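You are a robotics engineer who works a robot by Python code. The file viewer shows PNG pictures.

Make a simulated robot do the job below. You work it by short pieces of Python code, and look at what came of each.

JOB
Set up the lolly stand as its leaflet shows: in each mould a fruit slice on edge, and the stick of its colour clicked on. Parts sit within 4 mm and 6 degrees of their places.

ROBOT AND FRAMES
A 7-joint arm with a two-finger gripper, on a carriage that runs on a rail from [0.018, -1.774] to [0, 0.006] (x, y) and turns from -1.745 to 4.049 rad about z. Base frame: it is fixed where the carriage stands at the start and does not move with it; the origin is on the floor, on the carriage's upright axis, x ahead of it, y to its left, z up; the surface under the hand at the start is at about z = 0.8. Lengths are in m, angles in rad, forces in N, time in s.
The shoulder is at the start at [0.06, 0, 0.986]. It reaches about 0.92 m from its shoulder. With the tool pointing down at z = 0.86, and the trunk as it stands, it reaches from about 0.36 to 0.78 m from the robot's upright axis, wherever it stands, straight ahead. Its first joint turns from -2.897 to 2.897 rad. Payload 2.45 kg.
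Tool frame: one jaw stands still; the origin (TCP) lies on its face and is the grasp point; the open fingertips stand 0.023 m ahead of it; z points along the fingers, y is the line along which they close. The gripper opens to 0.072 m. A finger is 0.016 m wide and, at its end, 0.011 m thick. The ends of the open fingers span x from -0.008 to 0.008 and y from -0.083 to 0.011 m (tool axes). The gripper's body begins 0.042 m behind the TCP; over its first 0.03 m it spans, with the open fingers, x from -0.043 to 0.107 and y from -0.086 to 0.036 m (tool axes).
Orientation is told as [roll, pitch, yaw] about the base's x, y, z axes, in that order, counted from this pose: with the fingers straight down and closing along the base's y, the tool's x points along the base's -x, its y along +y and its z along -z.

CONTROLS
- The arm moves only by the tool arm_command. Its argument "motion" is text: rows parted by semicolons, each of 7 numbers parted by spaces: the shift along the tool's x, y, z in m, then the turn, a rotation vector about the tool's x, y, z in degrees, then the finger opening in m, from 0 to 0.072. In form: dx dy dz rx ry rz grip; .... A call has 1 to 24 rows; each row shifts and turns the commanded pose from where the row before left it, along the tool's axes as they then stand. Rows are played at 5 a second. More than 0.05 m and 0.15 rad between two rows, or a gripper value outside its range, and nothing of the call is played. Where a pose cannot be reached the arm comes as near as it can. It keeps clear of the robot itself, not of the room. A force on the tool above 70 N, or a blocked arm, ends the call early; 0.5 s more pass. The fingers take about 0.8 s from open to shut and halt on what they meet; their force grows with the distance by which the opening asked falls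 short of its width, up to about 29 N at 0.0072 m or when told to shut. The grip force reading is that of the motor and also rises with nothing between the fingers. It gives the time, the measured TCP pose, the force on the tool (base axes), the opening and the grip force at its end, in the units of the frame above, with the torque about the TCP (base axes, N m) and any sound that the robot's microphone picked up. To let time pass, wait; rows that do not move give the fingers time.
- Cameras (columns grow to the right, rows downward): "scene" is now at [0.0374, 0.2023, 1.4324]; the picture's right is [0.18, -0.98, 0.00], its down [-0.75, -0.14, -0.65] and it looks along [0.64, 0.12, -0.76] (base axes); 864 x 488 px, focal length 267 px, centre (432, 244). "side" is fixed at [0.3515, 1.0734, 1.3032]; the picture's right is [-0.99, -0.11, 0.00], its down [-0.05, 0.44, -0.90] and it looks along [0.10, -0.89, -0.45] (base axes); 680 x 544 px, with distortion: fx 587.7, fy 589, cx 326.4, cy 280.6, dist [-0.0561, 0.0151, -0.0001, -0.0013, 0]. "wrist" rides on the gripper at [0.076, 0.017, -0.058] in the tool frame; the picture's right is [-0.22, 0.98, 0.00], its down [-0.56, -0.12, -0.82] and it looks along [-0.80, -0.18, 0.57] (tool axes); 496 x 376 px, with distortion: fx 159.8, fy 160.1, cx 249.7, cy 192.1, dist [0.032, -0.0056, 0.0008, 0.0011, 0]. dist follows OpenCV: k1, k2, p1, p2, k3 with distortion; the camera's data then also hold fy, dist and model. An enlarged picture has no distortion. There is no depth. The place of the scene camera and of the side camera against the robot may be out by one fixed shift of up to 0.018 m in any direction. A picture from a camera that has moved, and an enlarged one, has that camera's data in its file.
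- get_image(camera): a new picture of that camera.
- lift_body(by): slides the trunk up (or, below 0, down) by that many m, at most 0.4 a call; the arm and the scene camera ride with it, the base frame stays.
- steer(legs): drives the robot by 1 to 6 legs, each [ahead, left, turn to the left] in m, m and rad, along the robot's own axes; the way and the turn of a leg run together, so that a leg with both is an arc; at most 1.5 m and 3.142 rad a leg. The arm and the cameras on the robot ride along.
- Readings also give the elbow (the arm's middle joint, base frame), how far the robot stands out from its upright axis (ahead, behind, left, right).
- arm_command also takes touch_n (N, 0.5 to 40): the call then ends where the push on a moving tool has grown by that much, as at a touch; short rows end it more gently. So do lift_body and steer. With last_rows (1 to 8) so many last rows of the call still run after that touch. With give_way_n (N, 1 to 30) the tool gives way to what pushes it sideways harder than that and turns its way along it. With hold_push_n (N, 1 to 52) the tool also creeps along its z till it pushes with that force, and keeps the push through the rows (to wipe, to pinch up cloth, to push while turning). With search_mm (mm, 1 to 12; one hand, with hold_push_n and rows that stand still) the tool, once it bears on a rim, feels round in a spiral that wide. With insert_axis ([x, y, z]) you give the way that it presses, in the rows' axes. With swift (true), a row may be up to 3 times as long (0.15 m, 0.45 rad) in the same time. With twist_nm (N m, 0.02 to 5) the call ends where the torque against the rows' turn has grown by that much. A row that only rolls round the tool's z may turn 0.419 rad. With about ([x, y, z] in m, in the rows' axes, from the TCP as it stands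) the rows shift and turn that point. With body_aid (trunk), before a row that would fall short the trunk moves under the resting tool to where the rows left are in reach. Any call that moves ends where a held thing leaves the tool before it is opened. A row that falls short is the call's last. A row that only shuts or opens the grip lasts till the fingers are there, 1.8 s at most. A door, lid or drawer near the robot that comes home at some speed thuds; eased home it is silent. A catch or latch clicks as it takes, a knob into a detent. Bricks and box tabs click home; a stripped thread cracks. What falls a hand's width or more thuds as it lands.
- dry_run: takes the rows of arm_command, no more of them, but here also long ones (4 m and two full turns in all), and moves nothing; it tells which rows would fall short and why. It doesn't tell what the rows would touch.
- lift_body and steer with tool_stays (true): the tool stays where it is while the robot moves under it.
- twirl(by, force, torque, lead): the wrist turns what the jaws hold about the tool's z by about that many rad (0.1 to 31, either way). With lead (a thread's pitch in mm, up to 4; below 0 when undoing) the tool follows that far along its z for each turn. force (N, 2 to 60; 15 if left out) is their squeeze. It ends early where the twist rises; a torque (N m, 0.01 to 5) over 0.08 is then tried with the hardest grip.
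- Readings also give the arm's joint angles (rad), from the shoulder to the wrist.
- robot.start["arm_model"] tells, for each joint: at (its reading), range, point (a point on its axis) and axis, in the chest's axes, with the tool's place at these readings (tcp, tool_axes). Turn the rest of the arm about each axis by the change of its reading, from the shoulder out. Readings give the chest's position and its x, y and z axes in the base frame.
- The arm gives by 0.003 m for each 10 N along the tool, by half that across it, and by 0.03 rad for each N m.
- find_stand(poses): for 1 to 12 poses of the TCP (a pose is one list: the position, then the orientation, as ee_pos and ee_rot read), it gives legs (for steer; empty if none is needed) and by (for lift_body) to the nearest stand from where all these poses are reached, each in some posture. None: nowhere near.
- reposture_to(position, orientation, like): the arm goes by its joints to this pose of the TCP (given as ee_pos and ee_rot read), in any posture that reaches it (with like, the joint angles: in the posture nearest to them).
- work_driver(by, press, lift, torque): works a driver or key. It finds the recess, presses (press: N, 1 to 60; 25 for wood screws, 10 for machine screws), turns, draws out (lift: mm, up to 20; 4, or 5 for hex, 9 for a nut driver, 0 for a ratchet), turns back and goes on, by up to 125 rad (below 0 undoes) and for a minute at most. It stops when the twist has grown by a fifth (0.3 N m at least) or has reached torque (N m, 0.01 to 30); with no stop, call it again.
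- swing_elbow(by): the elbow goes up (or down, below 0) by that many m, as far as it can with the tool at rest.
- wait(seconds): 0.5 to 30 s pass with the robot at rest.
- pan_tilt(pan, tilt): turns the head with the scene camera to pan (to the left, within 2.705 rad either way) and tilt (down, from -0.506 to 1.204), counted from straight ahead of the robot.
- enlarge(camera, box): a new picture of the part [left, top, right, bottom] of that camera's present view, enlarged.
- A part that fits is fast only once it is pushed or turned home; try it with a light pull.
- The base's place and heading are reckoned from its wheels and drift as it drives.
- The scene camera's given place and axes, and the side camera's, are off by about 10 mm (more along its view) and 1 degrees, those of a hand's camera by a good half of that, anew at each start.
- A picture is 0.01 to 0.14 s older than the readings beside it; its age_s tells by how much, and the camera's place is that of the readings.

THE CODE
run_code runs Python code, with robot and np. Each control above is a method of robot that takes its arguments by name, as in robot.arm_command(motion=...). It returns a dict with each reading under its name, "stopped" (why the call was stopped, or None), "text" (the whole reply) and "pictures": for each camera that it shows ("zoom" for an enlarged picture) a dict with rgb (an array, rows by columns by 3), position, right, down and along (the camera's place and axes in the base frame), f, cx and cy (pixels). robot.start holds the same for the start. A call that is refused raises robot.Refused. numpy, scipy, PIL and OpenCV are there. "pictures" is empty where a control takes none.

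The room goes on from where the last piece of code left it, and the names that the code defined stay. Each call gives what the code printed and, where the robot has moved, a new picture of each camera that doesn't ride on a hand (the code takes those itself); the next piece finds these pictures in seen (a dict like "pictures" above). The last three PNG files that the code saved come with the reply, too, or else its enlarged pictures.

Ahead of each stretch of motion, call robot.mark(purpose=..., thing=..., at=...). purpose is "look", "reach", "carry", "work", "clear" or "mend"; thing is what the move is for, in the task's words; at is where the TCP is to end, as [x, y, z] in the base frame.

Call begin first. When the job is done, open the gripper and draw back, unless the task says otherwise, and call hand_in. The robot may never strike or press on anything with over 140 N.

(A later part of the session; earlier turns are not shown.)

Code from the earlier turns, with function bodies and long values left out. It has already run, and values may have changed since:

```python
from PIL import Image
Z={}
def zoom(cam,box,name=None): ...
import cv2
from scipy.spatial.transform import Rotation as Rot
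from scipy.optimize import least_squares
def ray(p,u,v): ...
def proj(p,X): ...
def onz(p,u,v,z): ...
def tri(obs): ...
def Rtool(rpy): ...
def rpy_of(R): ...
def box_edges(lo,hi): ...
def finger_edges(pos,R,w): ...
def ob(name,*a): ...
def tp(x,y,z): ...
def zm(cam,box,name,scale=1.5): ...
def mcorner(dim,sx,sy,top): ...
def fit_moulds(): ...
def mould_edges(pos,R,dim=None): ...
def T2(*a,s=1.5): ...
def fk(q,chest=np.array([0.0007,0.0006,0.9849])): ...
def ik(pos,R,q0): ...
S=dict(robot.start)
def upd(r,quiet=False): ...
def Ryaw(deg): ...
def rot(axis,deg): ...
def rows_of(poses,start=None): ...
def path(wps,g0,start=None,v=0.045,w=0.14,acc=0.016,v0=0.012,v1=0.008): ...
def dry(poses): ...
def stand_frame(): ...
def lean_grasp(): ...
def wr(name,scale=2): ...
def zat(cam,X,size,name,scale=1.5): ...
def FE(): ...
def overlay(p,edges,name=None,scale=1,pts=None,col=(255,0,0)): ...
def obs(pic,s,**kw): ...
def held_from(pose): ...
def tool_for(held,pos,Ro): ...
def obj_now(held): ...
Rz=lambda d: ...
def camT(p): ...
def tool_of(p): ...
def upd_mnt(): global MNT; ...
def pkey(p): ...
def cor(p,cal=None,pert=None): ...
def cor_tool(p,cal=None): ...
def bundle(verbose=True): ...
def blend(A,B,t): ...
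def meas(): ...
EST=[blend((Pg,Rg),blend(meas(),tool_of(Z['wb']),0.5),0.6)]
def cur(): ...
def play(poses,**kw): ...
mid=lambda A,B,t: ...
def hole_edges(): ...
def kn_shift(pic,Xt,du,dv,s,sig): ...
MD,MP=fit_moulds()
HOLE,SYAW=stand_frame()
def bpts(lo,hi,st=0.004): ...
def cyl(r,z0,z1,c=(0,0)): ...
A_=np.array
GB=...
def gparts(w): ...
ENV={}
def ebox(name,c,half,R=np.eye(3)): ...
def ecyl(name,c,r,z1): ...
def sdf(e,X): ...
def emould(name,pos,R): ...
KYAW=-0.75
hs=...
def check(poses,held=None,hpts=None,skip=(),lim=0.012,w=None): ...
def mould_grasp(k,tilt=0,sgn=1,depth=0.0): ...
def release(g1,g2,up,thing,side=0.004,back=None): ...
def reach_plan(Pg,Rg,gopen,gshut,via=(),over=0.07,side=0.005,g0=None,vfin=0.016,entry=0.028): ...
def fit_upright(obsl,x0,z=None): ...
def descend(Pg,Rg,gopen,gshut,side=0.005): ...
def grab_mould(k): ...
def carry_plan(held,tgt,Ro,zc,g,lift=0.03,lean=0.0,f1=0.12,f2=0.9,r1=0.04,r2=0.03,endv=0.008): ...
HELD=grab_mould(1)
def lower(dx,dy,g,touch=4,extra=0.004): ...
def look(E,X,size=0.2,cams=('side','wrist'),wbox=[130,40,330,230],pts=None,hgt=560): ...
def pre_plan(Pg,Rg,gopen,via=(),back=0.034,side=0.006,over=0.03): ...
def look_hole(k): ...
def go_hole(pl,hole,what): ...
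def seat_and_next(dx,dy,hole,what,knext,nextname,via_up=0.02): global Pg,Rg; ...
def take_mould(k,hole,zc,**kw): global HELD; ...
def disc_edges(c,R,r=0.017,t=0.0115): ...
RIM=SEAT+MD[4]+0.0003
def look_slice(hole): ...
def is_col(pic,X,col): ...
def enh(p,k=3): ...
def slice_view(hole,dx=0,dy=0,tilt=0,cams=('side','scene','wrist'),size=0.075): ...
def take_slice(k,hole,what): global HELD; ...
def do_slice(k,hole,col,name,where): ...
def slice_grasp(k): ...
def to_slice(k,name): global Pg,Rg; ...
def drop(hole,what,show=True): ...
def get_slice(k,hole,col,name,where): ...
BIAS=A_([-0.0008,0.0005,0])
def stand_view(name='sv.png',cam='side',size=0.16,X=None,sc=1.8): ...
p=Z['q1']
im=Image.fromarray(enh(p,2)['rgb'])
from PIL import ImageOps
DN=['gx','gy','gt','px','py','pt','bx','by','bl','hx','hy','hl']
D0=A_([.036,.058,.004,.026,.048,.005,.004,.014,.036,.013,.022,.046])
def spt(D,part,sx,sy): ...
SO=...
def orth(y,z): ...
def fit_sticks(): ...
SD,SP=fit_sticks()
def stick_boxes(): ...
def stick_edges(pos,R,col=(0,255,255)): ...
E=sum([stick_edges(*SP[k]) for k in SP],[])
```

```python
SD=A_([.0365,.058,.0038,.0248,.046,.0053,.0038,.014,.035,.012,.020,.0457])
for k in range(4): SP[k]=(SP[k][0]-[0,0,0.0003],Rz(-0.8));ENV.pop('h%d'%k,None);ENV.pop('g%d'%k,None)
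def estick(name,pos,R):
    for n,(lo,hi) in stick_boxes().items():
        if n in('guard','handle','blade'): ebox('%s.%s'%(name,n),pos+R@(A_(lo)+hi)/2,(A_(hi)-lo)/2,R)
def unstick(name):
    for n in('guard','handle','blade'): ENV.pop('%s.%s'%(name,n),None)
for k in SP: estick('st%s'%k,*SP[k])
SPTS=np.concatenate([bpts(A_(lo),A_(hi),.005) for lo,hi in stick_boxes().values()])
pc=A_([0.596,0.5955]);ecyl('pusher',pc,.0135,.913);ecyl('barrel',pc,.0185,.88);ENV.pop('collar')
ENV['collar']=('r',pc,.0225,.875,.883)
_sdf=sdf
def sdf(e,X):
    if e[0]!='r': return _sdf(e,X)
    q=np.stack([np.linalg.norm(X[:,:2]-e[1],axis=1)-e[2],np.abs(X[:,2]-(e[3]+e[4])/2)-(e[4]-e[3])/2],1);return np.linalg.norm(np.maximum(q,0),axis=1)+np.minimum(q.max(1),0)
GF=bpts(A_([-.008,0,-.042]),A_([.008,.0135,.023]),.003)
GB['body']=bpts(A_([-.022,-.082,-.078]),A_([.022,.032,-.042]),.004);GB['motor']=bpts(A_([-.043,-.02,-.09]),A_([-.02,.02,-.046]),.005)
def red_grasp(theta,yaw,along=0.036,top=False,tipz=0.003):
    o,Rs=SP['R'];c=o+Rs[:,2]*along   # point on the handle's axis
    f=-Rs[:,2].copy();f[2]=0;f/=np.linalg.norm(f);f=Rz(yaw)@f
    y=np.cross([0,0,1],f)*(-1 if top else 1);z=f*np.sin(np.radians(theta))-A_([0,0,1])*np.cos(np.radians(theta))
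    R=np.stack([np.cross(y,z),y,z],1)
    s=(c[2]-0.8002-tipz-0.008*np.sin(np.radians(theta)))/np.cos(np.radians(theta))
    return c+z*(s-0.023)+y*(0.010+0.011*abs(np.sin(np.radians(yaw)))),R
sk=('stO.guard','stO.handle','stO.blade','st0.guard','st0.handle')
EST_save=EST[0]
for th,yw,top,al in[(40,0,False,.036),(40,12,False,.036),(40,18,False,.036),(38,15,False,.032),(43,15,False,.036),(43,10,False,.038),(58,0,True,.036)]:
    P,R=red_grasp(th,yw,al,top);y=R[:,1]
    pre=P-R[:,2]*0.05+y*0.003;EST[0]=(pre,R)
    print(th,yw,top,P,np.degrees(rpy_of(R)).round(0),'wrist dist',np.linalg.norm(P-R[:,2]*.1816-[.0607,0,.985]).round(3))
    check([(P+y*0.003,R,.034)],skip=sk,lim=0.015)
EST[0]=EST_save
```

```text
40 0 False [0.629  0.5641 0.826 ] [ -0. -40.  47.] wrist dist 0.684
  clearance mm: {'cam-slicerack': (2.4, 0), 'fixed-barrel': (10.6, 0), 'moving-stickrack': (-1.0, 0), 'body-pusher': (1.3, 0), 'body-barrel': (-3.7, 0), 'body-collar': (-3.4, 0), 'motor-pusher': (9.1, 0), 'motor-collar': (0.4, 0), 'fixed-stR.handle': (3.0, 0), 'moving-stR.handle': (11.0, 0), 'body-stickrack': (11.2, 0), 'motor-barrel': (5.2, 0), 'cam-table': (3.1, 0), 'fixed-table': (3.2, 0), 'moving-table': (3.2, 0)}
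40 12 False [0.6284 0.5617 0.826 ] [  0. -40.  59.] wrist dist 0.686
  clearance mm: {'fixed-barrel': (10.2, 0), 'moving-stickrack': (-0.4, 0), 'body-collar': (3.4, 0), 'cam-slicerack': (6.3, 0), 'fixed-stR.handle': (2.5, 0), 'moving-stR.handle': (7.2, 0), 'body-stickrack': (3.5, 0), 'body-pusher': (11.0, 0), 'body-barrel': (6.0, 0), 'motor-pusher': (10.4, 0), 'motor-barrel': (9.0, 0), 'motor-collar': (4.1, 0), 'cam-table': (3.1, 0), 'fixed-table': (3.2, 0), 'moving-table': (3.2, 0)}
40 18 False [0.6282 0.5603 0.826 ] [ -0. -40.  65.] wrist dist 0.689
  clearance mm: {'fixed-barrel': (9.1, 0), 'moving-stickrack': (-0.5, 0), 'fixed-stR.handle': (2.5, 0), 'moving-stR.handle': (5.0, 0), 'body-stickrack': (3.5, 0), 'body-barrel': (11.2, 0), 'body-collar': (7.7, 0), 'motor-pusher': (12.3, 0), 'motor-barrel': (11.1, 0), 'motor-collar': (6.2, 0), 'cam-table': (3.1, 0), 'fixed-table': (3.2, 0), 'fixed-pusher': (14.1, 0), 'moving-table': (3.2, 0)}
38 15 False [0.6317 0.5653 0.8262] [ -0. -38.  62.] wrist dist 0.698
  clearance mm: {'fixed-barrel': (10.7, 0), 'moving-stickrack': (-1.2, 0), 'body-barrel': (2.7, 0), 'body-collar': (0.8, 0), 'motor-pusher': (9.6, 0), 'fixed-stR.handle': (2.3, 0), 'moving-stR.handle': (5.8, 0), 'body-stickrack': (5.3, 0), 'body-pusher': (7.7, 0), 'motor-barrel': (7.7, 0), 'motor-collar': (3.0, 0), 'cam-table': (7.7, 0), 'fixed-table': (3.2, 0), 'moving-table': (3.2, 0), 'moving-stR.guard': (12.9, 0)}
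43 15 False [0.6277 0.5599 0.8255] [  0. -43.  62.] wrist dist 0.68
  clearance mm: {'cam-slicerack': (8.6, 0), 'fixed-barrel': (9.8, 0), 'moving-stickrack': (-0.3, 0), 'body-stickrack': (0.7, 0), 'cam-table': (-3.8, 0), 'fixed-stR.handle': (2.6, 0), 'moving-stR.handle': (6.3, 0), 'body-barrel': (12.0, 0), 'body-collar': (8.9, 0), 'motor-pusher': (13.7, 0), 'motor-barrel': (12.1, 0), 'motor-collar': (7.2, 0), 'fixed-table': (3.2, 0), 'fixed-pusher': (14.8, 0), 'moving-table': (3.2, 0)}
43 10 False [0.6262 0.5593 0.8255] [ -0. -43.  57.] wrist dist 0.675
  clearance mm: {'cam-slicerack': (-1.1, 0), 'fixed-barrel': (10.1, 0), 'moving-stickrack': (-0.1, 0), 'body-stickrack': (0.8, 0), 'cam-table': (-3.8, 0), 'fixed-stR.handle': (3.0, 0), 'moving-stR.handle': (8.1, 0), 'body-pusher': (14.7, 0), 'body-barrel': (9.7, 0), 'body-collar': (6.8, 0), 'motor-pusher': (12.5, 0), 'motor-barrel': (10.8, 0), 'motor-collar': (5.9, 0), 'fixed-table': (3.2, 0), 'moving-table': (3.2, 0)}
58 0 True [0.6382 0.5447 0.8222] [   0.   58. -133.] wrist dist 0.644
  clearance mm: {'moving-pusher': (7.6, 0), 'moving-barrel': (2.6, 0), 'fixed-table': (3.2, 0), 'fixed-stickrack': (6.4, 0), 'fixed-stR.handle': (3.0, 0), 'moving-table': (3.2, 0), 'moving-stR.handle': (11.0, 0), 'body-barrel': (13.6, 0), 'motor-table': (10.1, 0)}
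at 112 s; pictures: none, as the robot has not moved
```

```python
print(S['time_s'],cur()[0],S['joint angles'],S['width'])
def trace(wps,q0=None,start=None,show=True):
    q=A_(S['joint angles']) if q0 is None else q0;prev=start or cur();out=[]
    for P,R in wps:
        n=max(2,int(max(np.linalg.norm(P-prev[0])/0.03,Rot.from_matrix(R@prev[1].T).magnitude()/0.1)));worst=0;jump=0
        for t in np.arange(1,n+1)/n:
            q2,e=ik(*blend(prev,(P,R),t),q);worst=max(worst,e);jump=max(jump,np.abs(q2-q).max());q=q2
        prev=(P,R)
        if show: print('   q',q.round(2),'err',round(worst,1),'jump',round(jump,2),'elbow',fk(q)[2][3].round(2))
    return q
def dense(wps,n=24,start=None):
    prev=start or cur();L=[];pp=prev
    for P,R in wps: L.append(max(np.linalg.norm(P-pp[0])/0.05,Rot.from_matrix(R@pp[1].T).magnitude()/0.15));pp=(P,R)
    k=np.maximum(1,np.floor(A_(L)/sum(L)*(n-len(L))+1)).astype(int);out=[]
    for (P,R),m in zip(wps,k):
        out+=[(*blend(prev,(P,R),t),0.03) for t in np.arange(1,m+1)/m];prev=(P,R)
    return out,np.cumsum(k)
def dryw(wps):
    o,k=dense(wps);print('   rows end at',k,robot.dry_run(motion='; '.join(rows_of(o)))['text'])
P,R=red_grasp(58,0,.036,True);pre=P-R[:,2]*0.06+[0,0,0.03]
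hr=(R.T@(SP['R'][0]-P),R.T@SP['R'][1]);print(hr)
midp=A_([0.52,0.45,0.98])
for name,first in(('ccw',Ryaw(170)),('cw',Ryaw(-40))):
    first=rot([-0.73,0.685,0],-25)@first
    for hole,yw in(('fm',0),('nm',180)):
        Pt,Rt=tool_for(hr,A_([*HOLE[hole][:2],RIM]),Rz(SYAW+yw))
        wps=[(midp,first),(pre,R),(P,R),(P-R[:,2]*0.04+[0,0,0.07],R),(Pt+[0,0,0.06],Rt),(Pt,Rt)]
        print(name,hole,Pt,np.degrees(rpy_of(Rt)).round(0));trace(wps);dryw(wps)
```

```text
111.7 [0.3798 0.4325 0.9349] [-0.48, 0.716, 0.702, 1.656, -0.85, 1.14, -0.517] 0.0212
(array([ 0.0264, -0.01  ,  0.052 ]), array([[ 0.6794, -0.0025, -0.7338],
       [-0.0037, -1.    ,  0.    ],
       [-0.7338,  0.0027, -0.6794]]))
ccw fm [0.4077 0.3345 0.9482] [   0.  -47. -180.]
   q [-0.25  0.8   0.89  1.5  -1.16  0.9  -1.78] err 0.0 jump 0.11 elbow [0.35 0.11 1.25]
   q [-0.3   1.07  0.77  1.5  -2.6   0.51 -1.36] err 0.0 jump 0.2 elbow [0.41 0.13 1.15]
   q [-0.4   1.25  0.7   1.22 -2.56  0.41 -1.41] err 0.0 jump 0.15 elbow [0.41 0.18 1.08]
   q [-0.36  1.02  0.69  1.42 -2.42  0.4  -1.42] err 0.0 jump 0.08 elbow [0.39 0.15 1.17]
   q [-0.06  0.93  1.03  1.43 -0.72  1.98 -2.73] err 0.0 jump 0.36 elbow [0.39 0.05 1.21]
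   q [-0.07  1.01  0.99  1.49 -0.7   1.83 -2.69] err 0.0 jump 0.08 elbow [0.41 0.06 1.18]
   rows end at [ 5  9 10 12 19 20] every row is in reach
ccw nm [0.3013 0.3536 0.9482] [  0. -47.   0.]
   q [-0.25  0.8   0.89  1.5  -1.16  0.9  -1.78] err 0.0 jump 0.11 elbow [0.35 0.11 1.25]
   q [-0.3   1.07  0.77  1.5  -2.6   0.51 -1.36] err 0.0 jump 0.2 elbow [0.41 0.13 1.15]
   q [-0.4   1.25  0.7   1.22 -2.56  0.41 -1.41] err 0.0 jump 0.15 elbow [0.41 0.18 1.08]
   q [-0.36  1.02  0.69  1.42 -2.42  0.4  -1.42] err 0.0 jump 0.08 elbow [0.39 0.15 1.17]
   q [-2.31  0.77 -1.46  2.23 -2.86 -0.37 -2.13] err 0.0 jump 0.13 elbow [-0.1   0.24  1.27]
   q [-2.21  0.83 -1.3   2.29 -2.84 -0.2  -2.14] err 0.0 jump 0.09 elbow [-0.09  0.27  1.25]
   rows end at [ 5  9 10 11 20 21] would fall short: row 19, 20, 21 (row 19: the arm would meet the robot's body; short by 0.034 m and 0.244 rad; another posture of the arm reaches the last pose; with body_aid the robot looks for a place from which the rows are in reach)
cw fm [0.4077 0.3345 0.9482] [   0.  -47. -180.]
   q [-0.68  0.64  0.14  1.5  -0.3   0.66  1.4 ] err 0.0 jump 0.09 elbow [0.27 0.18 1.29]
   q [-0.42  0.99  0.53  1.5   0.59 -0.4   2.36] err 0.0 jump 0.07 elbow [0.38 0.16 1.18]
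   q [-0.5   1.19  0.47  1.22  0.58 -0.32  2.3 ] err 0.0 jump 0.15 elbow [0.39 0.2  1.1 ]
   q [-0.49  0.95  0.44  1.42  0.65 -0.28  2.31] err 0.0 jump 0.08 elbow [0.36 0.18 1.19]
   q [-0.8   0.72 -0.31  1.43 -0.26  2.25  2.7 ] err 0.0 jump 0.21 elbow [0.27 0.2  1.27]
   q [-0.82  0.8  -0.35  1.49 -0.13  2.09  2.72] err 0.0 jump 0.08 elbow [0.29 0.22 1.24]
   rows end at [ 7 12 13 14 20 21] every row is in reach
cw nm [0.3013 0.3536 0.9482] [  0. -47.   0.]
   q [-0.68  0.64  0.14  1.5  -0.3   0.66  1.4 ] err 0.0 jump 0.09 elbow [0.27 0.18 1.29]
   q [-0.42  0.99  0.53  1.5   0.59 -0.4   2.36] err 0.0 jump 0.07 elbow [0.38 0.16 1.18]
   q [-0.5   1.19  0.47  1.22  0.58 -0.32  2.3 ] err 0.0 jump 0.15 elbow [0.39 0.2  1.1 ]
   q [-0.49  0.95  0.44  1.42  0.65 -0.28  2.31] err 0.0 jump 0.08 elbow [0.36 0.18 1.19]
   q [-2.24  0.57 -1.26  2.23 -0.65  0.42  1.51] err 0.0 jump 0.08 elbow [-0.05  0.2   1.32]
   q [-2.16  0.73 -1.18  2.29 -0.56  0.22  1.64] err 0.0 jump 0.1 elbow [-0.06  0.25  1.28]
   rows end at [ 6 11 12 13 20 21] every row is in reach
at 112 s; pictures: scene, side
```

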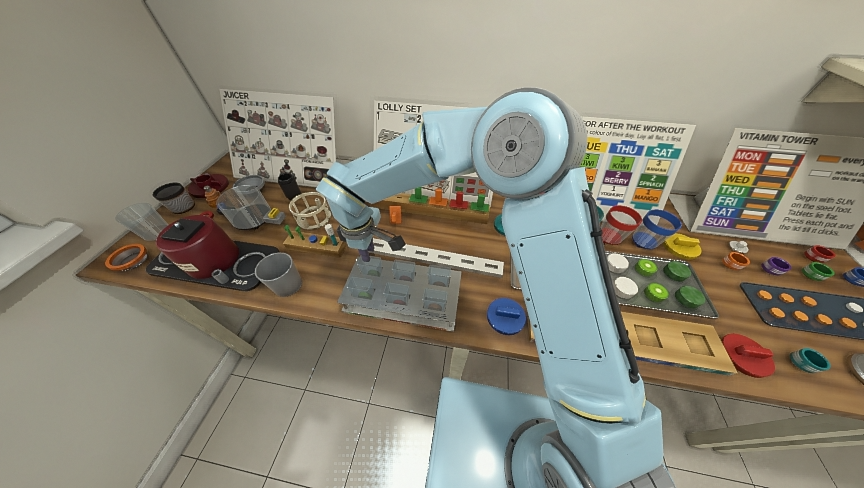

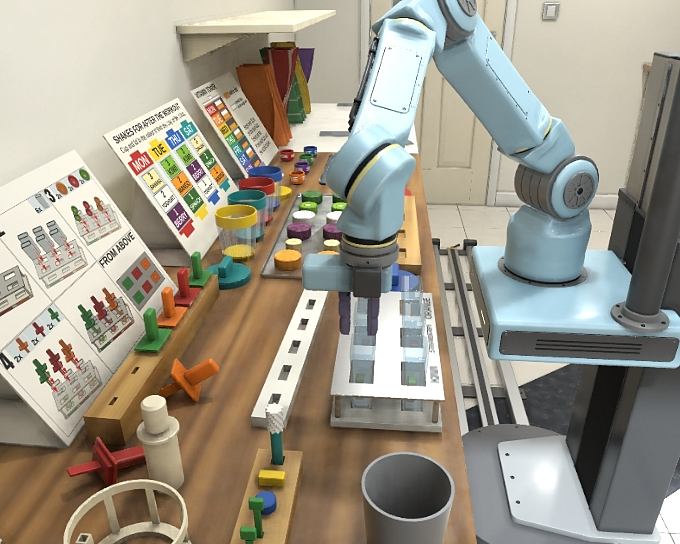

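```python
from scipy.ndimage import gaussian_filter,map_coordinates
def grads(p,sig=1.5):
    lab=cv2.cvtColor(p['rgb'],cv2.COLOR_RGB2LAB).astype(float)
    return [(gaussian_filter(lab[...,i],sig,order=(0,1)),gaussian_filter(lab[...,i],sig,order=(1,0))) for i in range(3)]
def edge_profile(p,a,b,n3,rng=0.003,G=None,wts=(1,2,2)):
    """gradient across the edge a-b, for shifts along n3"""
    c=cor(p);G=G or grads(p);ds=np.arange(-rng,rng+1e-9,0.0001);P=np.linspace(a,b,30);out=[]
    q=proj(c,P);t=q[-1]-q[0];t/=np.linalg.norm(t);n=A_([-t[1],t[0]])
    for d in ds:
        q=proj(c,P+n3*d)-0.5
        out.append(np.sqrt(sum((w*np.median(map_coordinates(gx,q[:,::-1].T,order=1)*n[0]+map_coordinates(gy,q[:,::-1].T,order=1)*n[1]))**2 for w,(gx,gy) in zip(wts,G))))
    return ds,A_(out)
def rim_edges(c,yaw=None,a=None,b=None,col=(0,255,0)):
    R=Rz(SYAW if yaw is None else yaw);a=(a or MD[0])/2;b=(b or MD[1])/2
    P=[c+R@[sx*a,sy*b,0] for sx,sy in((1,1),(1,-1),(-1,-1),(-1,1))];return [(P[i],P[(i+1)%4],col) for i in range(4)]
ims=[]
for h in('nl','nm','nr'):
    c=A_([*HOLE[h][:2],RIM]);row=[]
    for cam in('side','scene'):
        zat(cam,c,0.06 if cam=='side' else 0.095,'v_'+cam,0);p=Z['v_'+cam]
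        q=dict(p);q['rgb']=np.array(ImageOps.autocontrast(Image.fromarray(p['rgb']),cutoff=0.5))
        row.append(overlay(cor(q),rim_edges(c),None,400/p['rgb'].shape[0]))
    ims.append(row)
def montage(ims,name):
    M=Image.new('RGB',(max(sum(i.width for i in r) for r in ims),sum(r[0].height for r in ims)));y=0
    for r in ims:
        x=0
        for i in r: M.paste(i,(x,y));x+=i.width
        y+=r[0].height
    M.save(name)
montage(ims,'o.png')
```

```text
at 112 s; pictures: o.png
```

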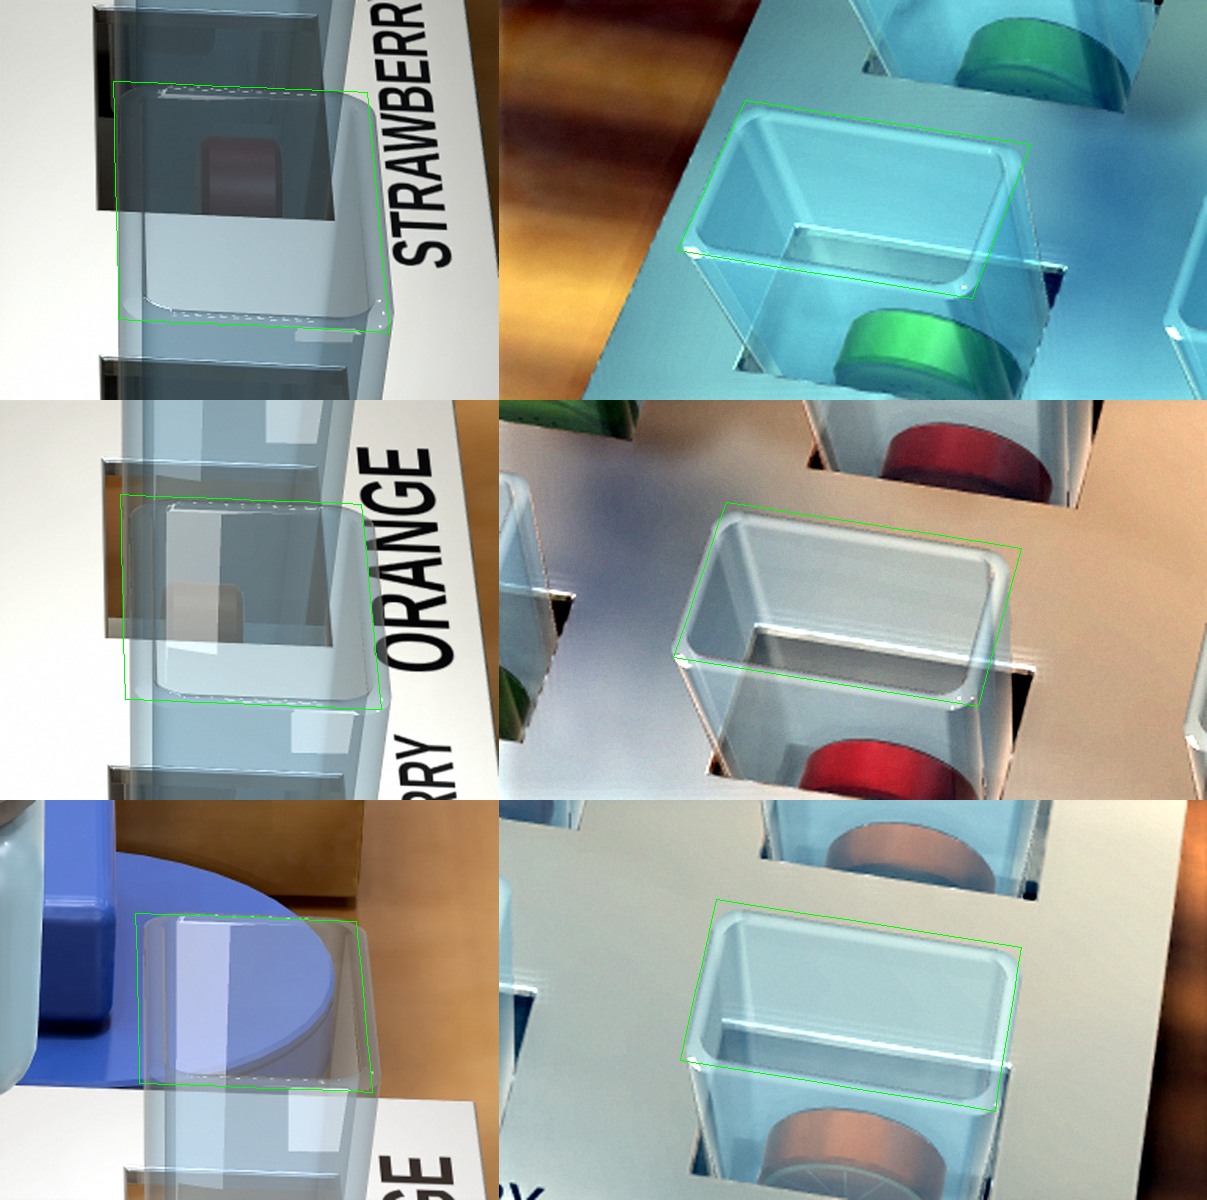

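```python
def pair_fit(p,c,R,ax,half,ln,rng=0.003,slack=0.0009,wts=(1,2,2),G=None,zs=(0,0)):
    """offset along local axis ax of a pair of opposite edges, each half from the centre"""
    n=R[:,ax];t=R[:,1-ax];G=G or grads(p);pr=[]
    for s,z in zip((1,-1),zs):
        m=c+n*s*half+R[:,2]*z;ds,v=edge_profile(p,m-t*ln,m+t*ln,n,rng+slack,G,wts);pr.append(v/ (v.max()+1e-9)*np.sqrt(v.max()))
    best=(-1,)
    for i in range(len(ds)):
        for j in range(len(ds)):
            if abs(ds[i]-ds[j])<=2*slack*0.6 and pr[0][i]+pr[1][j]>best[0]: best=(pr[0][i]+pr[1][j],ds[i],ds[j])
    return (best[1]+best[2])/2,best[1]-best[2]
def rim_fit(h):
    c=A_([*HOLE[h][:2],RIM]);R=Rz(SYAW)
    ps=zat('side',c,0.06,'v_side',0);pc_=zat('scene',c,0.095,'v_scene',0)
    dx,wx=pair_fit(ps,c,R,0,MD[0]/2,0.018,rng=0.002)
    dy,wy=pair_fit(pc_,c+R[:,0]*dx,R,1,MD[1]/2-0.0003,0.009,rng=0.0022)
    return A_([dx,dy,wx,wy])*1000
MO_OFF={}
for h in HOLE: MO_OFF[h]=rim_fit(h);print(h,MO_OFF[h].round(1))
HG=0.033+SD[2]
def stick_grasp(k,tilt=0):
    o,Rs=SP[k];y=-Rs[:,0];z=A_([0,0,-1.]);R=rot(y,-tilt)@np.stack([np.cross(y,z),y,z],1)
    return o+[0,0,SD[2]+0.022]-R[:,2]*0.011+y*0.0057,R
Pg,Rg=stick_grasp(3);print(Pg)
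def stick_pre(Pg,Rg,via=()):
    pre=Pg-Rg[:,2]*0.045+Rg[:,1]*0.006
    return path(list(via)+[(pre+[0,0,0.022],Rg,.026,0.02),(pre,Rg,.026)],0.026,v1=0.012)
pl=stick_pre(Pg,Rg,[(cur()[0]+[0.035,-0.03,0.012],cur()[1],.026,0.03)]);check(pl+descend(Pg,Rg,.025,.0)[:-2]);dry(pl+[(Pg,Rg,.02)])
```

```text
fl [-0.9 -0.4  0.3  0.6]
nl [-0.9  0.3  0.9  0.4]
fm [-0.7  0.8  1.   0.3]
nm [1.9 1.  1.  0.4]
fr [-2.4  1.  -1.   1. ]
nr [-1.  -0.5  0.7  0.1]
[0.6804 0.1772 0.8825]
  clearance mm: {'fixed-st3.handle': (2.7, 33), 'moving-st3.handle': (-5.0, 32), 'fixed-st3.guard': (10.0, 33), 'moving-st3.guard': (10.0, 33)}
every row is in reach
at 112 s; pictures: scene, side, 397_zoom.png, 399_zoom.png, 401_zoom.png
```

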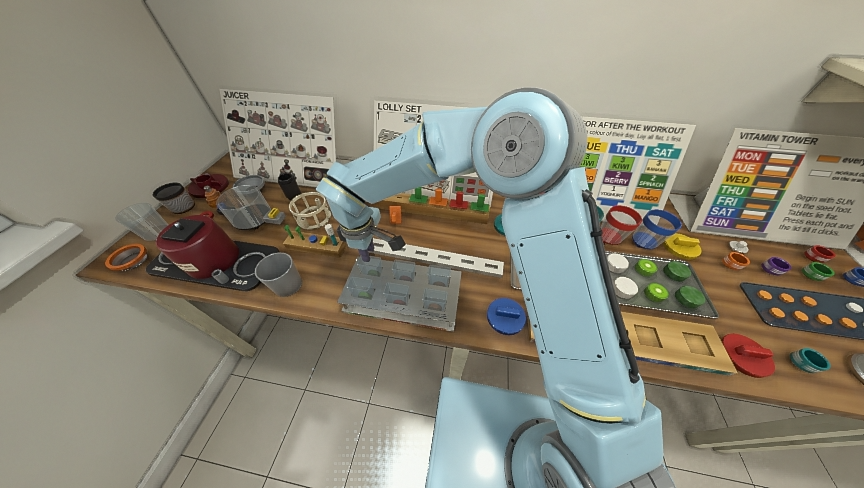

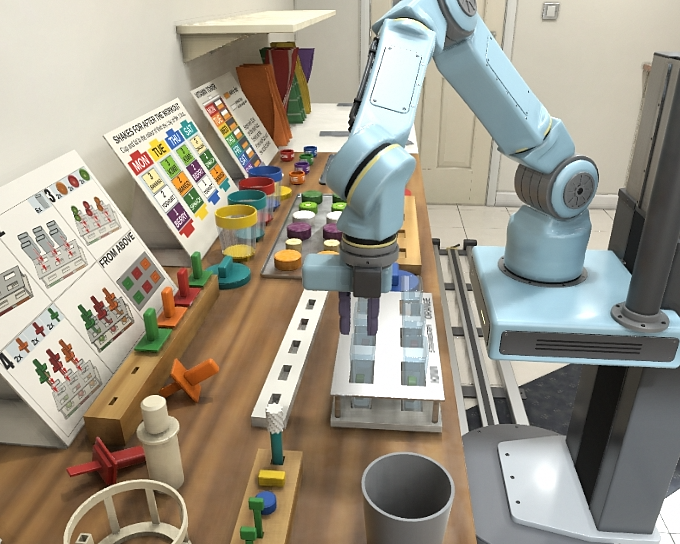

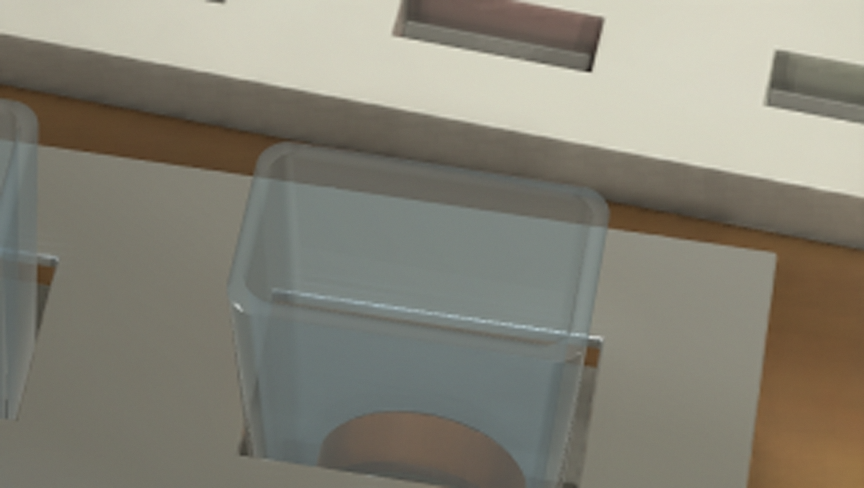

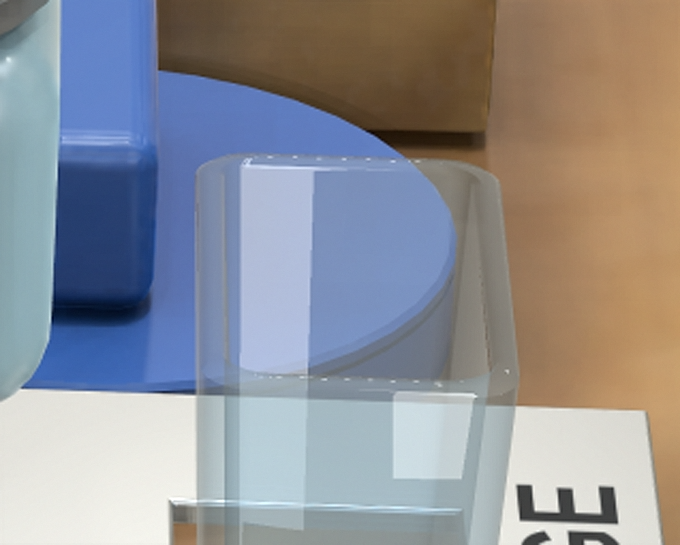

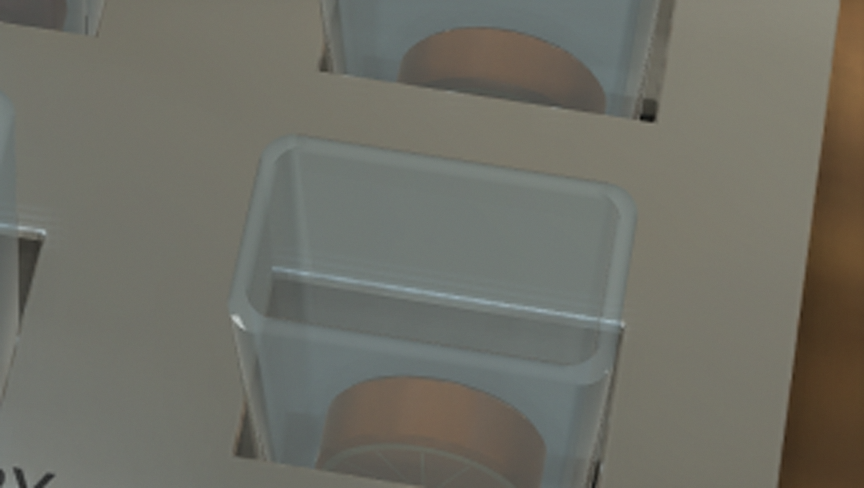

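```python
RIMC={'nl':(-0.5,0.2),'nm':(-1.0,0.9),'nr':(-0.9,-0.4),'fl':(-0.6,-0.4),'fm':(-0.3,0.8),'fr':(0.3,1.0)}
def rimc(h): return A_([*HOLE[h][:2],RIM])+Rz(SYAW)@[RIMC[h][0]/1000,RIMC[h][1]/1000,0]
def to_stick(k,name,tilt=0,via=None):
    global Pg,Rg
    Pg,Rg=stick_grasp(k,tilt);p,R=cur();d=Pg-p;d[2]=0
    pl=stick_pre(Pg,Rg,[(p+d*0.12+[0,0,0.012],mid(R,Rg,.1),.026,0.03)] if via is None else via);check(pl)
    t=robot.dry_run(motion='; '.join(rows_of(pl+[(Pg,Rg,.02)])))['text'];assert 'every row is in reach' in t,t
    robot.mark(purpose='reach',thing=name,at=Pg.tolist());play(pl)
    look(stick_edges(*SP[k])+FE(),SP[k][0]+[0,0,.04],0.15,hgt=520)
to_stick(3,'a green stick')
```

```text
clearance mm: {'fixed-st3.handle': (10.9, 10)}
t 114.4 pos [0.6778 0.18   0.928 ] rpy [ 0.2  0.3 89.3] F [-0.5, -0.4, -0.4] T [0.02, 0.0, -0.01] w 0.0265 ff 0.0 stopped None | joints allow a turn about the tool's z of: [6.109, -1.745]
  rows 11 err mm [2.9 2.3 0.4] cam-ee [-1.  -0.9 -0.1] deg [-0.28  0.17  0.02] q [-0.002, 0.939, 0.593, 1.154, -0.915, 1.414, -1.374] chest z 0.9859
at 114 s; pictures: scene, side, o.png
```

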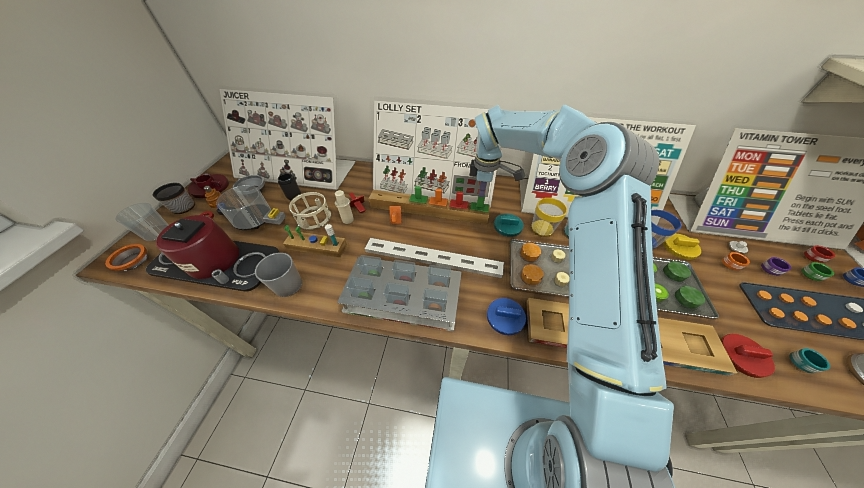

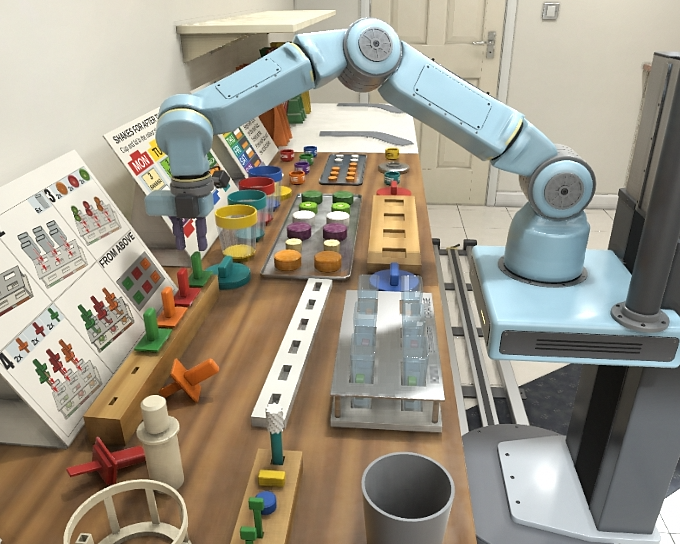

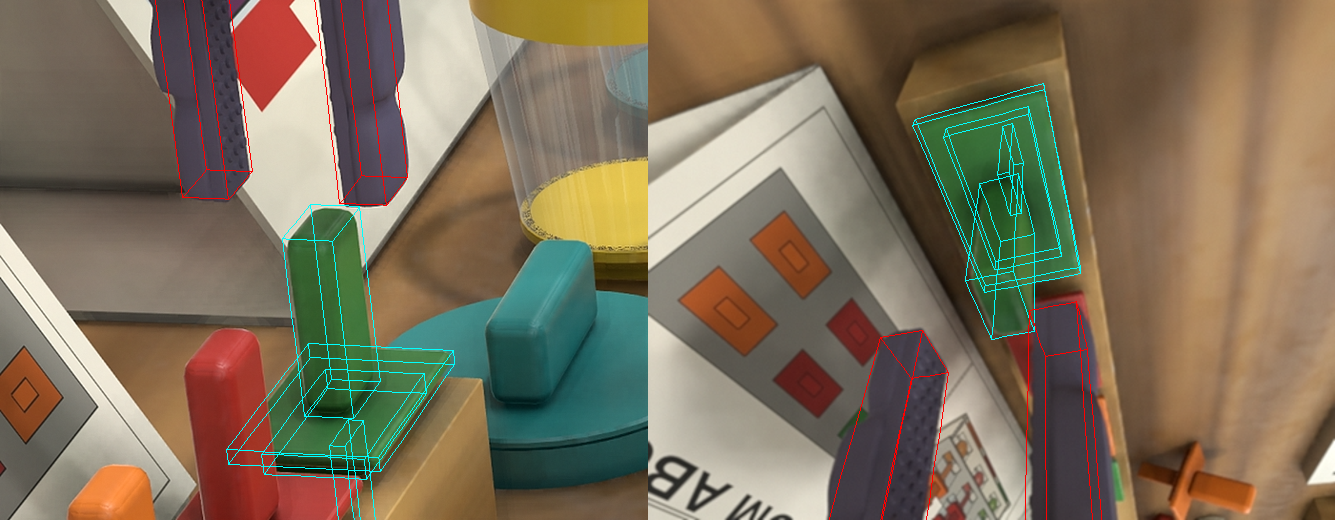

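```python
GK=0.002
def grab_stick(k,ax=0):
    t,Rh=held_from(SP[k]);s=np.sign(Rh[1,ax]);Rc=Rot.from_rotvec(np.cross(Rh[:,ax]*s,[0,1,0])).as_matrix()
    a=t+Rh[:,2]*0.028;a[1]=-S['width']/2;Rh=Rc@Rh;unstick('st%s'%k)
    return a-Rh[:,2]*0.028,Rh
HOVER=0.0095
def stick_carry(hole,yaw=0):
    p,R=cur();o,_=obj_now(HELD);tgt=rimc(hole)+BIAS+[0,0,HOVER];Pt,Rt=tool_for(HELD,tgt,Rz(SYAW+yaw));d=Pt-p;d[2]=0
    up=RIM+0.0403+0.016-o[2]
    return path([(p+[0,0,0.047],R,GK,0.006,0.03),(p+d*0.22+[0,0,up],mid(R,Rt,.25),GK,0.04),(A_([Pt[0],Pt[1],p[2]+up]),Rt,GK,0.014),(Pt,Rt,GK,0,0.022)],GK)
def guard_fit():
    o,R=obj_now(HELD)
    ps=zat('side',o,0.075,'v_side',0);pc_=zat('scene',o,0.115,'v_scene',0)
    dx,wx=pair_fit(ps,o,R,0,SD[0]/2-.0003,0.022,rng=0.003,wts=(0.3,3,3),zs=(0.002,0.002))
    dy,wy=pair_fit(pc_,o+R[:,0]*dx,R,1,SD[1]/2-.0003,0.012,rng=0.003,wts=(0.3,3,3),zs=(0.002,0.002))
    print('guard seen off model mm',(A_([dx,dy,wx,wy])*1000).round(1));return o+R[:,0]*dx+R[:,1]*dy,R
def look_stick(hole,fit=True):
    o,R=guard_fit() if fit else obj_now(HELD)
    E=[(o+R@a,o+R@b,(0,255,255)) for n in('guard','plug') for a,b in box_edges(*stick_boxes()[n])]+rim_edges(rimc(hole),col=(255,0,255))
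    row=[]
    for cam in('side','scene'):
        zat(cam,(o+rimc(hole))/2,0.075 if cam=='side' else 0.115,'v_'+cam,0);p=Z['v_'+cam];im=overlay(cor(p),E,None,560/p['rgb'].shape[0])
        row.append(im if cam=='side' else im.crop((int(im.width*.12),0,int(im.width*.88),im.height)))
    montage([row],'o.png');d=o-rimc(hole);print('stick - rim mm',(d*1000).round(1),'axes',Rot.from_matrix(R@Rz(-SYAW)).as_rotvec(degrees=True).round(1));return d
def take_stick(k,hole,what):
    global HELD
    play(descend(Pg,Rg,.025,GK))
    assert 0.009<S['width']<0.014 and S['finger_force']>15
    HELD=grab_stick(k);print(HELD[0])
    pl=stick_carry(hole);check(pl[:-2],HELD,SPTS,w=.011,skip=('stickrack',),lim=0.01)
    t=robot.dry_run(motion='; '.join(rows_of(pl)))['text'];assert 'every row is in reach' in t,t
    robot.mark(purpose='carry',thing=what,at=(pl[-1][0]-[0,0,HOVER]).tolist());play(pl)
    return look_stick(hole)
D=take_stick(3,'nl','the green stick to the near kiwi mould')
```

```text
t 115.9 pos [0.679  0.1756 0.8823] rpy [-0.4 -0.2 89.3] F [0.9, -0.3, 0.1] T [0.0, -0.01, -0.05] w 0.0106 ff 24.3 stopped None | joints allow a turn about the tool's z of: [6.109, -1.745]
  rows 5 err mm [-1.2 -2.  -0.3] cam-ee [-0.2 -0.8 -0.1] deg [ 0.14 -0.4   0.07] q [0.021, 0.997, 0.613, 1.204, -0.935, 1.297, -1.297] chest z 0.9861
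[-0.001  -0.0053  0.0367]
  clearance mm: {'held-st2.guard': (9.1, 0), 'held-nl': (6.8, 12)}
t 119.3 pos [0.3129 0.4316 0.9397] rpy [ 0.3 -0.4 90.5] F [0.0, 0.1, -0.4] T [0.0, -0.01, 0.0] w 0.0106 ff 24.1 stopped None | joints allow a turn about the tool's z of: [5.934, -2.793]
  rows 15 err mm [-1.   0.   0.1] cam-ee [ 0.4 -0.7  0.1] deg [ 0.29  0.22 -0.07] q [-0.522, 0.644, 0.749, 1.801, -0.824, 1.061, -0.356] chest z 0.9857
guard seen off model mm [0.6 1.2 0.  1. ]
stick - rim mm [-0.8  1.8  9.5] axes [ 0.1  0.1 -0. ]
at 119 s; pictures: scene, side, o.png
```

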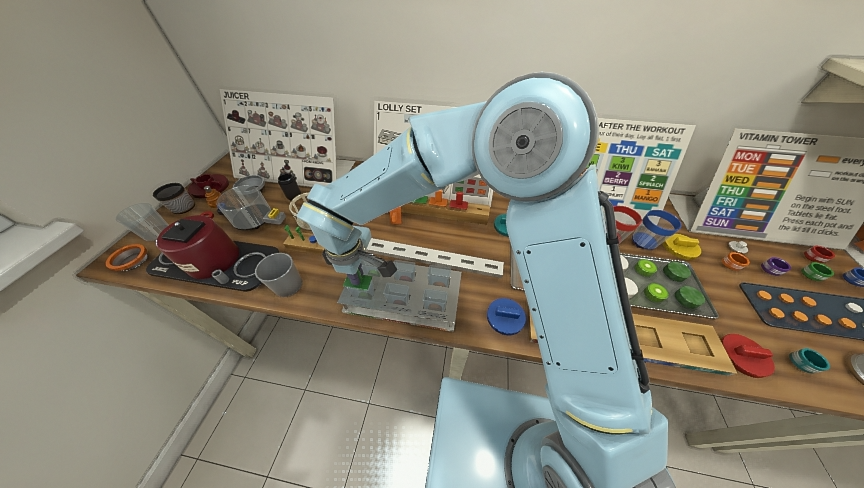

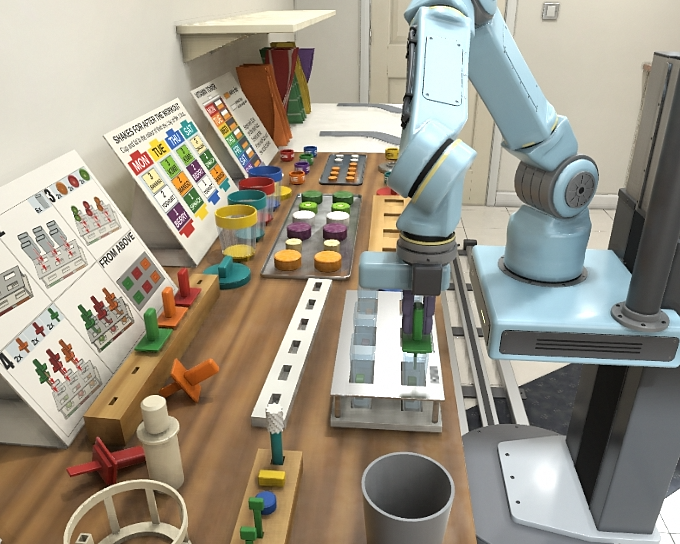

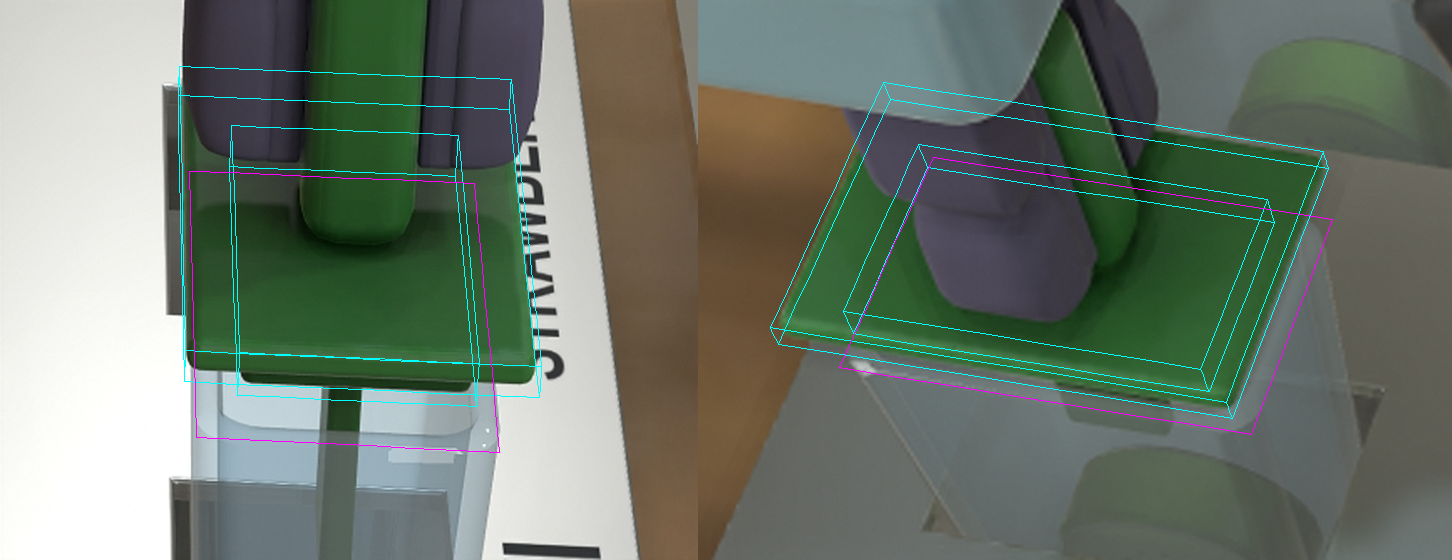

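```python
def feel(dx,dy,dz=0.001,touch=5,what='the stick'):
    p,R=cur();o,_=obj_now(HELD);tot=o[2]+dz-RIM
    a=p+[dx,dy,-0.002];ds=np.arange(0.004,tot+0.0045,0.002)
    robot.mark(purpose='work',thing='click %s onto its mould'%what,at=(p+[dx,dy,-tot]).tolist())
    r=play([(a,R,GK)]+[(p+[dx,dy,-d],R,GK) for d in ds],touch_n=touch)
    print('guard above rim mm',round((obj_now(HELD)[0][2]+dz-RIM)*1000,1));return r
r=feel(0.0007,-0.0013,what='the green stick');print(r['text'])
D=look_stick('nl')
```

```text
t 121.4 pos [0.314  0.4301 0.9299] rpy [ 0.2 -0.3 90.6] F [0.7, 0.6, 1.2] T [0.0, 0.01, -0.02] w 0.0106 ff 24.5 stopped stopped in row 7: the force on the tool changed by as much as was asked; the commanded pose now lies on the row's line, as far along as the tool got | joints allow a turn about the tool's z of: [5.934, -2.793] heard: snap stopped in row 7: the force on the tool changed by as much as was asked; the commanded pose now lies on the row's line, as far along as the tool got
  rows 7 err mm [-0.4 -0.3  4.6] cam-ee [-0.3 -0.9  0.9] deg [ 0.11  0.04 -0.01] q [-0.525, 0.654, 0.738, 1.813, -0.827, 1.035, -0.339] chest z 0.9857
guard above rim mm 1.2
time_s: 121.4
ee_pos: [0.314, 0.4301, 0.9299]
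ee_rot: [0.003, -0.005, 1.581]
contact_force: [0.7, 0.6, 1.2]
wrist_torque: [0.0, 0.01, -0.02]
width: 0.0106
finger_force: 24.5
joint angles: [-0.525, 0.654, 0.738, 1.813, -0.827, 1.035, -0.339]
elbow: [0.2773, 0.1548, 1.2916]
joints allow a turn about the tool's z of: [5.934, -2.793]
trunk travel left (down, up): [-0.469, 0.121]
robot x, y, heading: [0.0006, -0.0007, -0.003]
stands out: [0.392, 0.228, 0.485, 1.985]
chest position: [0.0007, 0.0006, 0.9857]
chest axes: [[1.0, 0.0, 0.0], [0.0, 1.0, 0.0], [0.0, 0.0, 1.0]]
head pan, tilt: [0.18, 0.864]
heard: snap
stopped in row 7: the force on the tool changed by as much as was asked; the commanded pose now lies on the row's line, as far along as the tool got
guard seen off model mm [1.4 0.8 0.9 1. ]
stick - rim mm [ 0.3 -0.1  0.2] axes [ 0.3  0.2 -0. ]
at 121 s; pictures: scene, side, o.png
```

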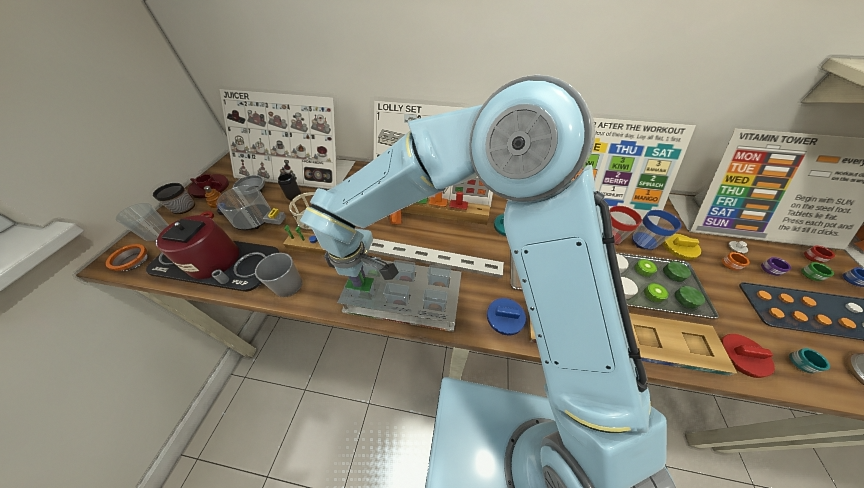

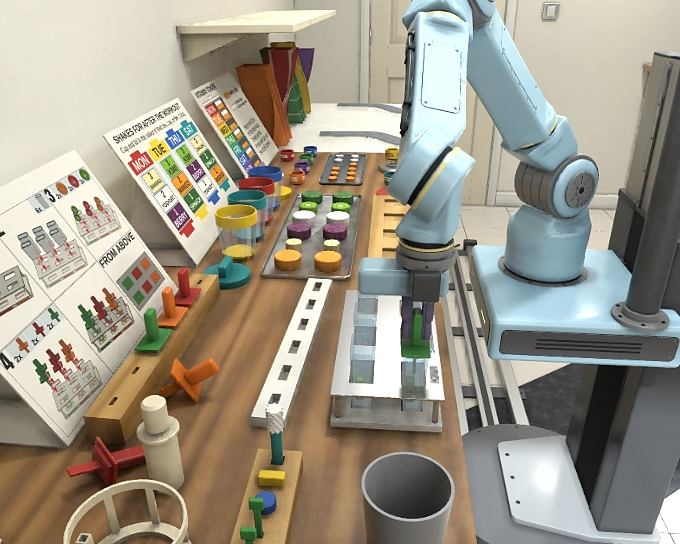

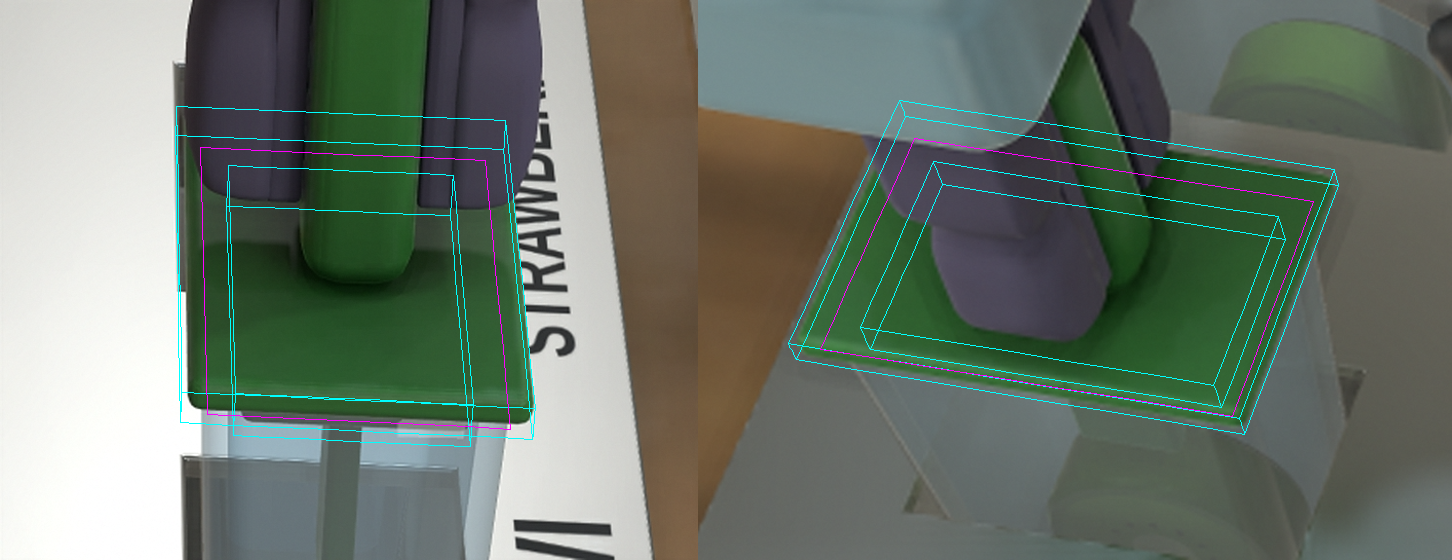

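```python
def pull(hole,what,h=0.003):
    p,R=cur();X=rimc(hole)+[0,0.02,-0.025 if hole[1]=='l' else -0.008];sz=0.13 if hole[1]=='l' else 0.08
    a=zat('side',X,sz,'pa',0);b=zat('scene',rimc(hole)-[0,0,.015],0.13,'pb',0)
    robot.mark(purpose='work',thing='try %s with a light pull'%what,at=(p+[0,0,h]).tolist())
    play([(p+[0,0,h/2],R,GK),(p+[0,0,h],R,GK)])
    c=zat('side',X,sz,'pc',0);d=zat('scene',rimc(hole)-[0,0,.015],0.13,'pd',0)
    def im(p,cr):
        i=Image.fromarray(p['rgb']);w=i.width;i=i.crop((int(w*cr),0,int(w*(1-cr)),i.height));return i.resize((int(i.width*500/i.height),500),Image.BICUBIC)
    montage([[im(a,.2),im(c,.2),im(b,.25),im(d,.25)]],'pull.png')
pull('nl','the green stick')
```

```text
t 121.9 pos [0.3138 0.4297 0.9322] rpy [ 0.2 -0.3 90.5] F [0.3, -0.3, -1.1] T [0.04, 0.01, 0.0] w 0.0106 ff 24.3 stopped None | joints allow a turn about the tool's z of: [5.934, -2.793]
  rows 2 err mm [-0.1 -0.8 -1.2] cam-ee [-0.  -1.6 -0. ] deg [-0.    0.02 -0.05] q [-0.524, 0.651, 0.74, 1.812, -0.826, 1.04, -0.342] chest z 0.9857
at 122 s; pictures: scene, side, pull.png
```

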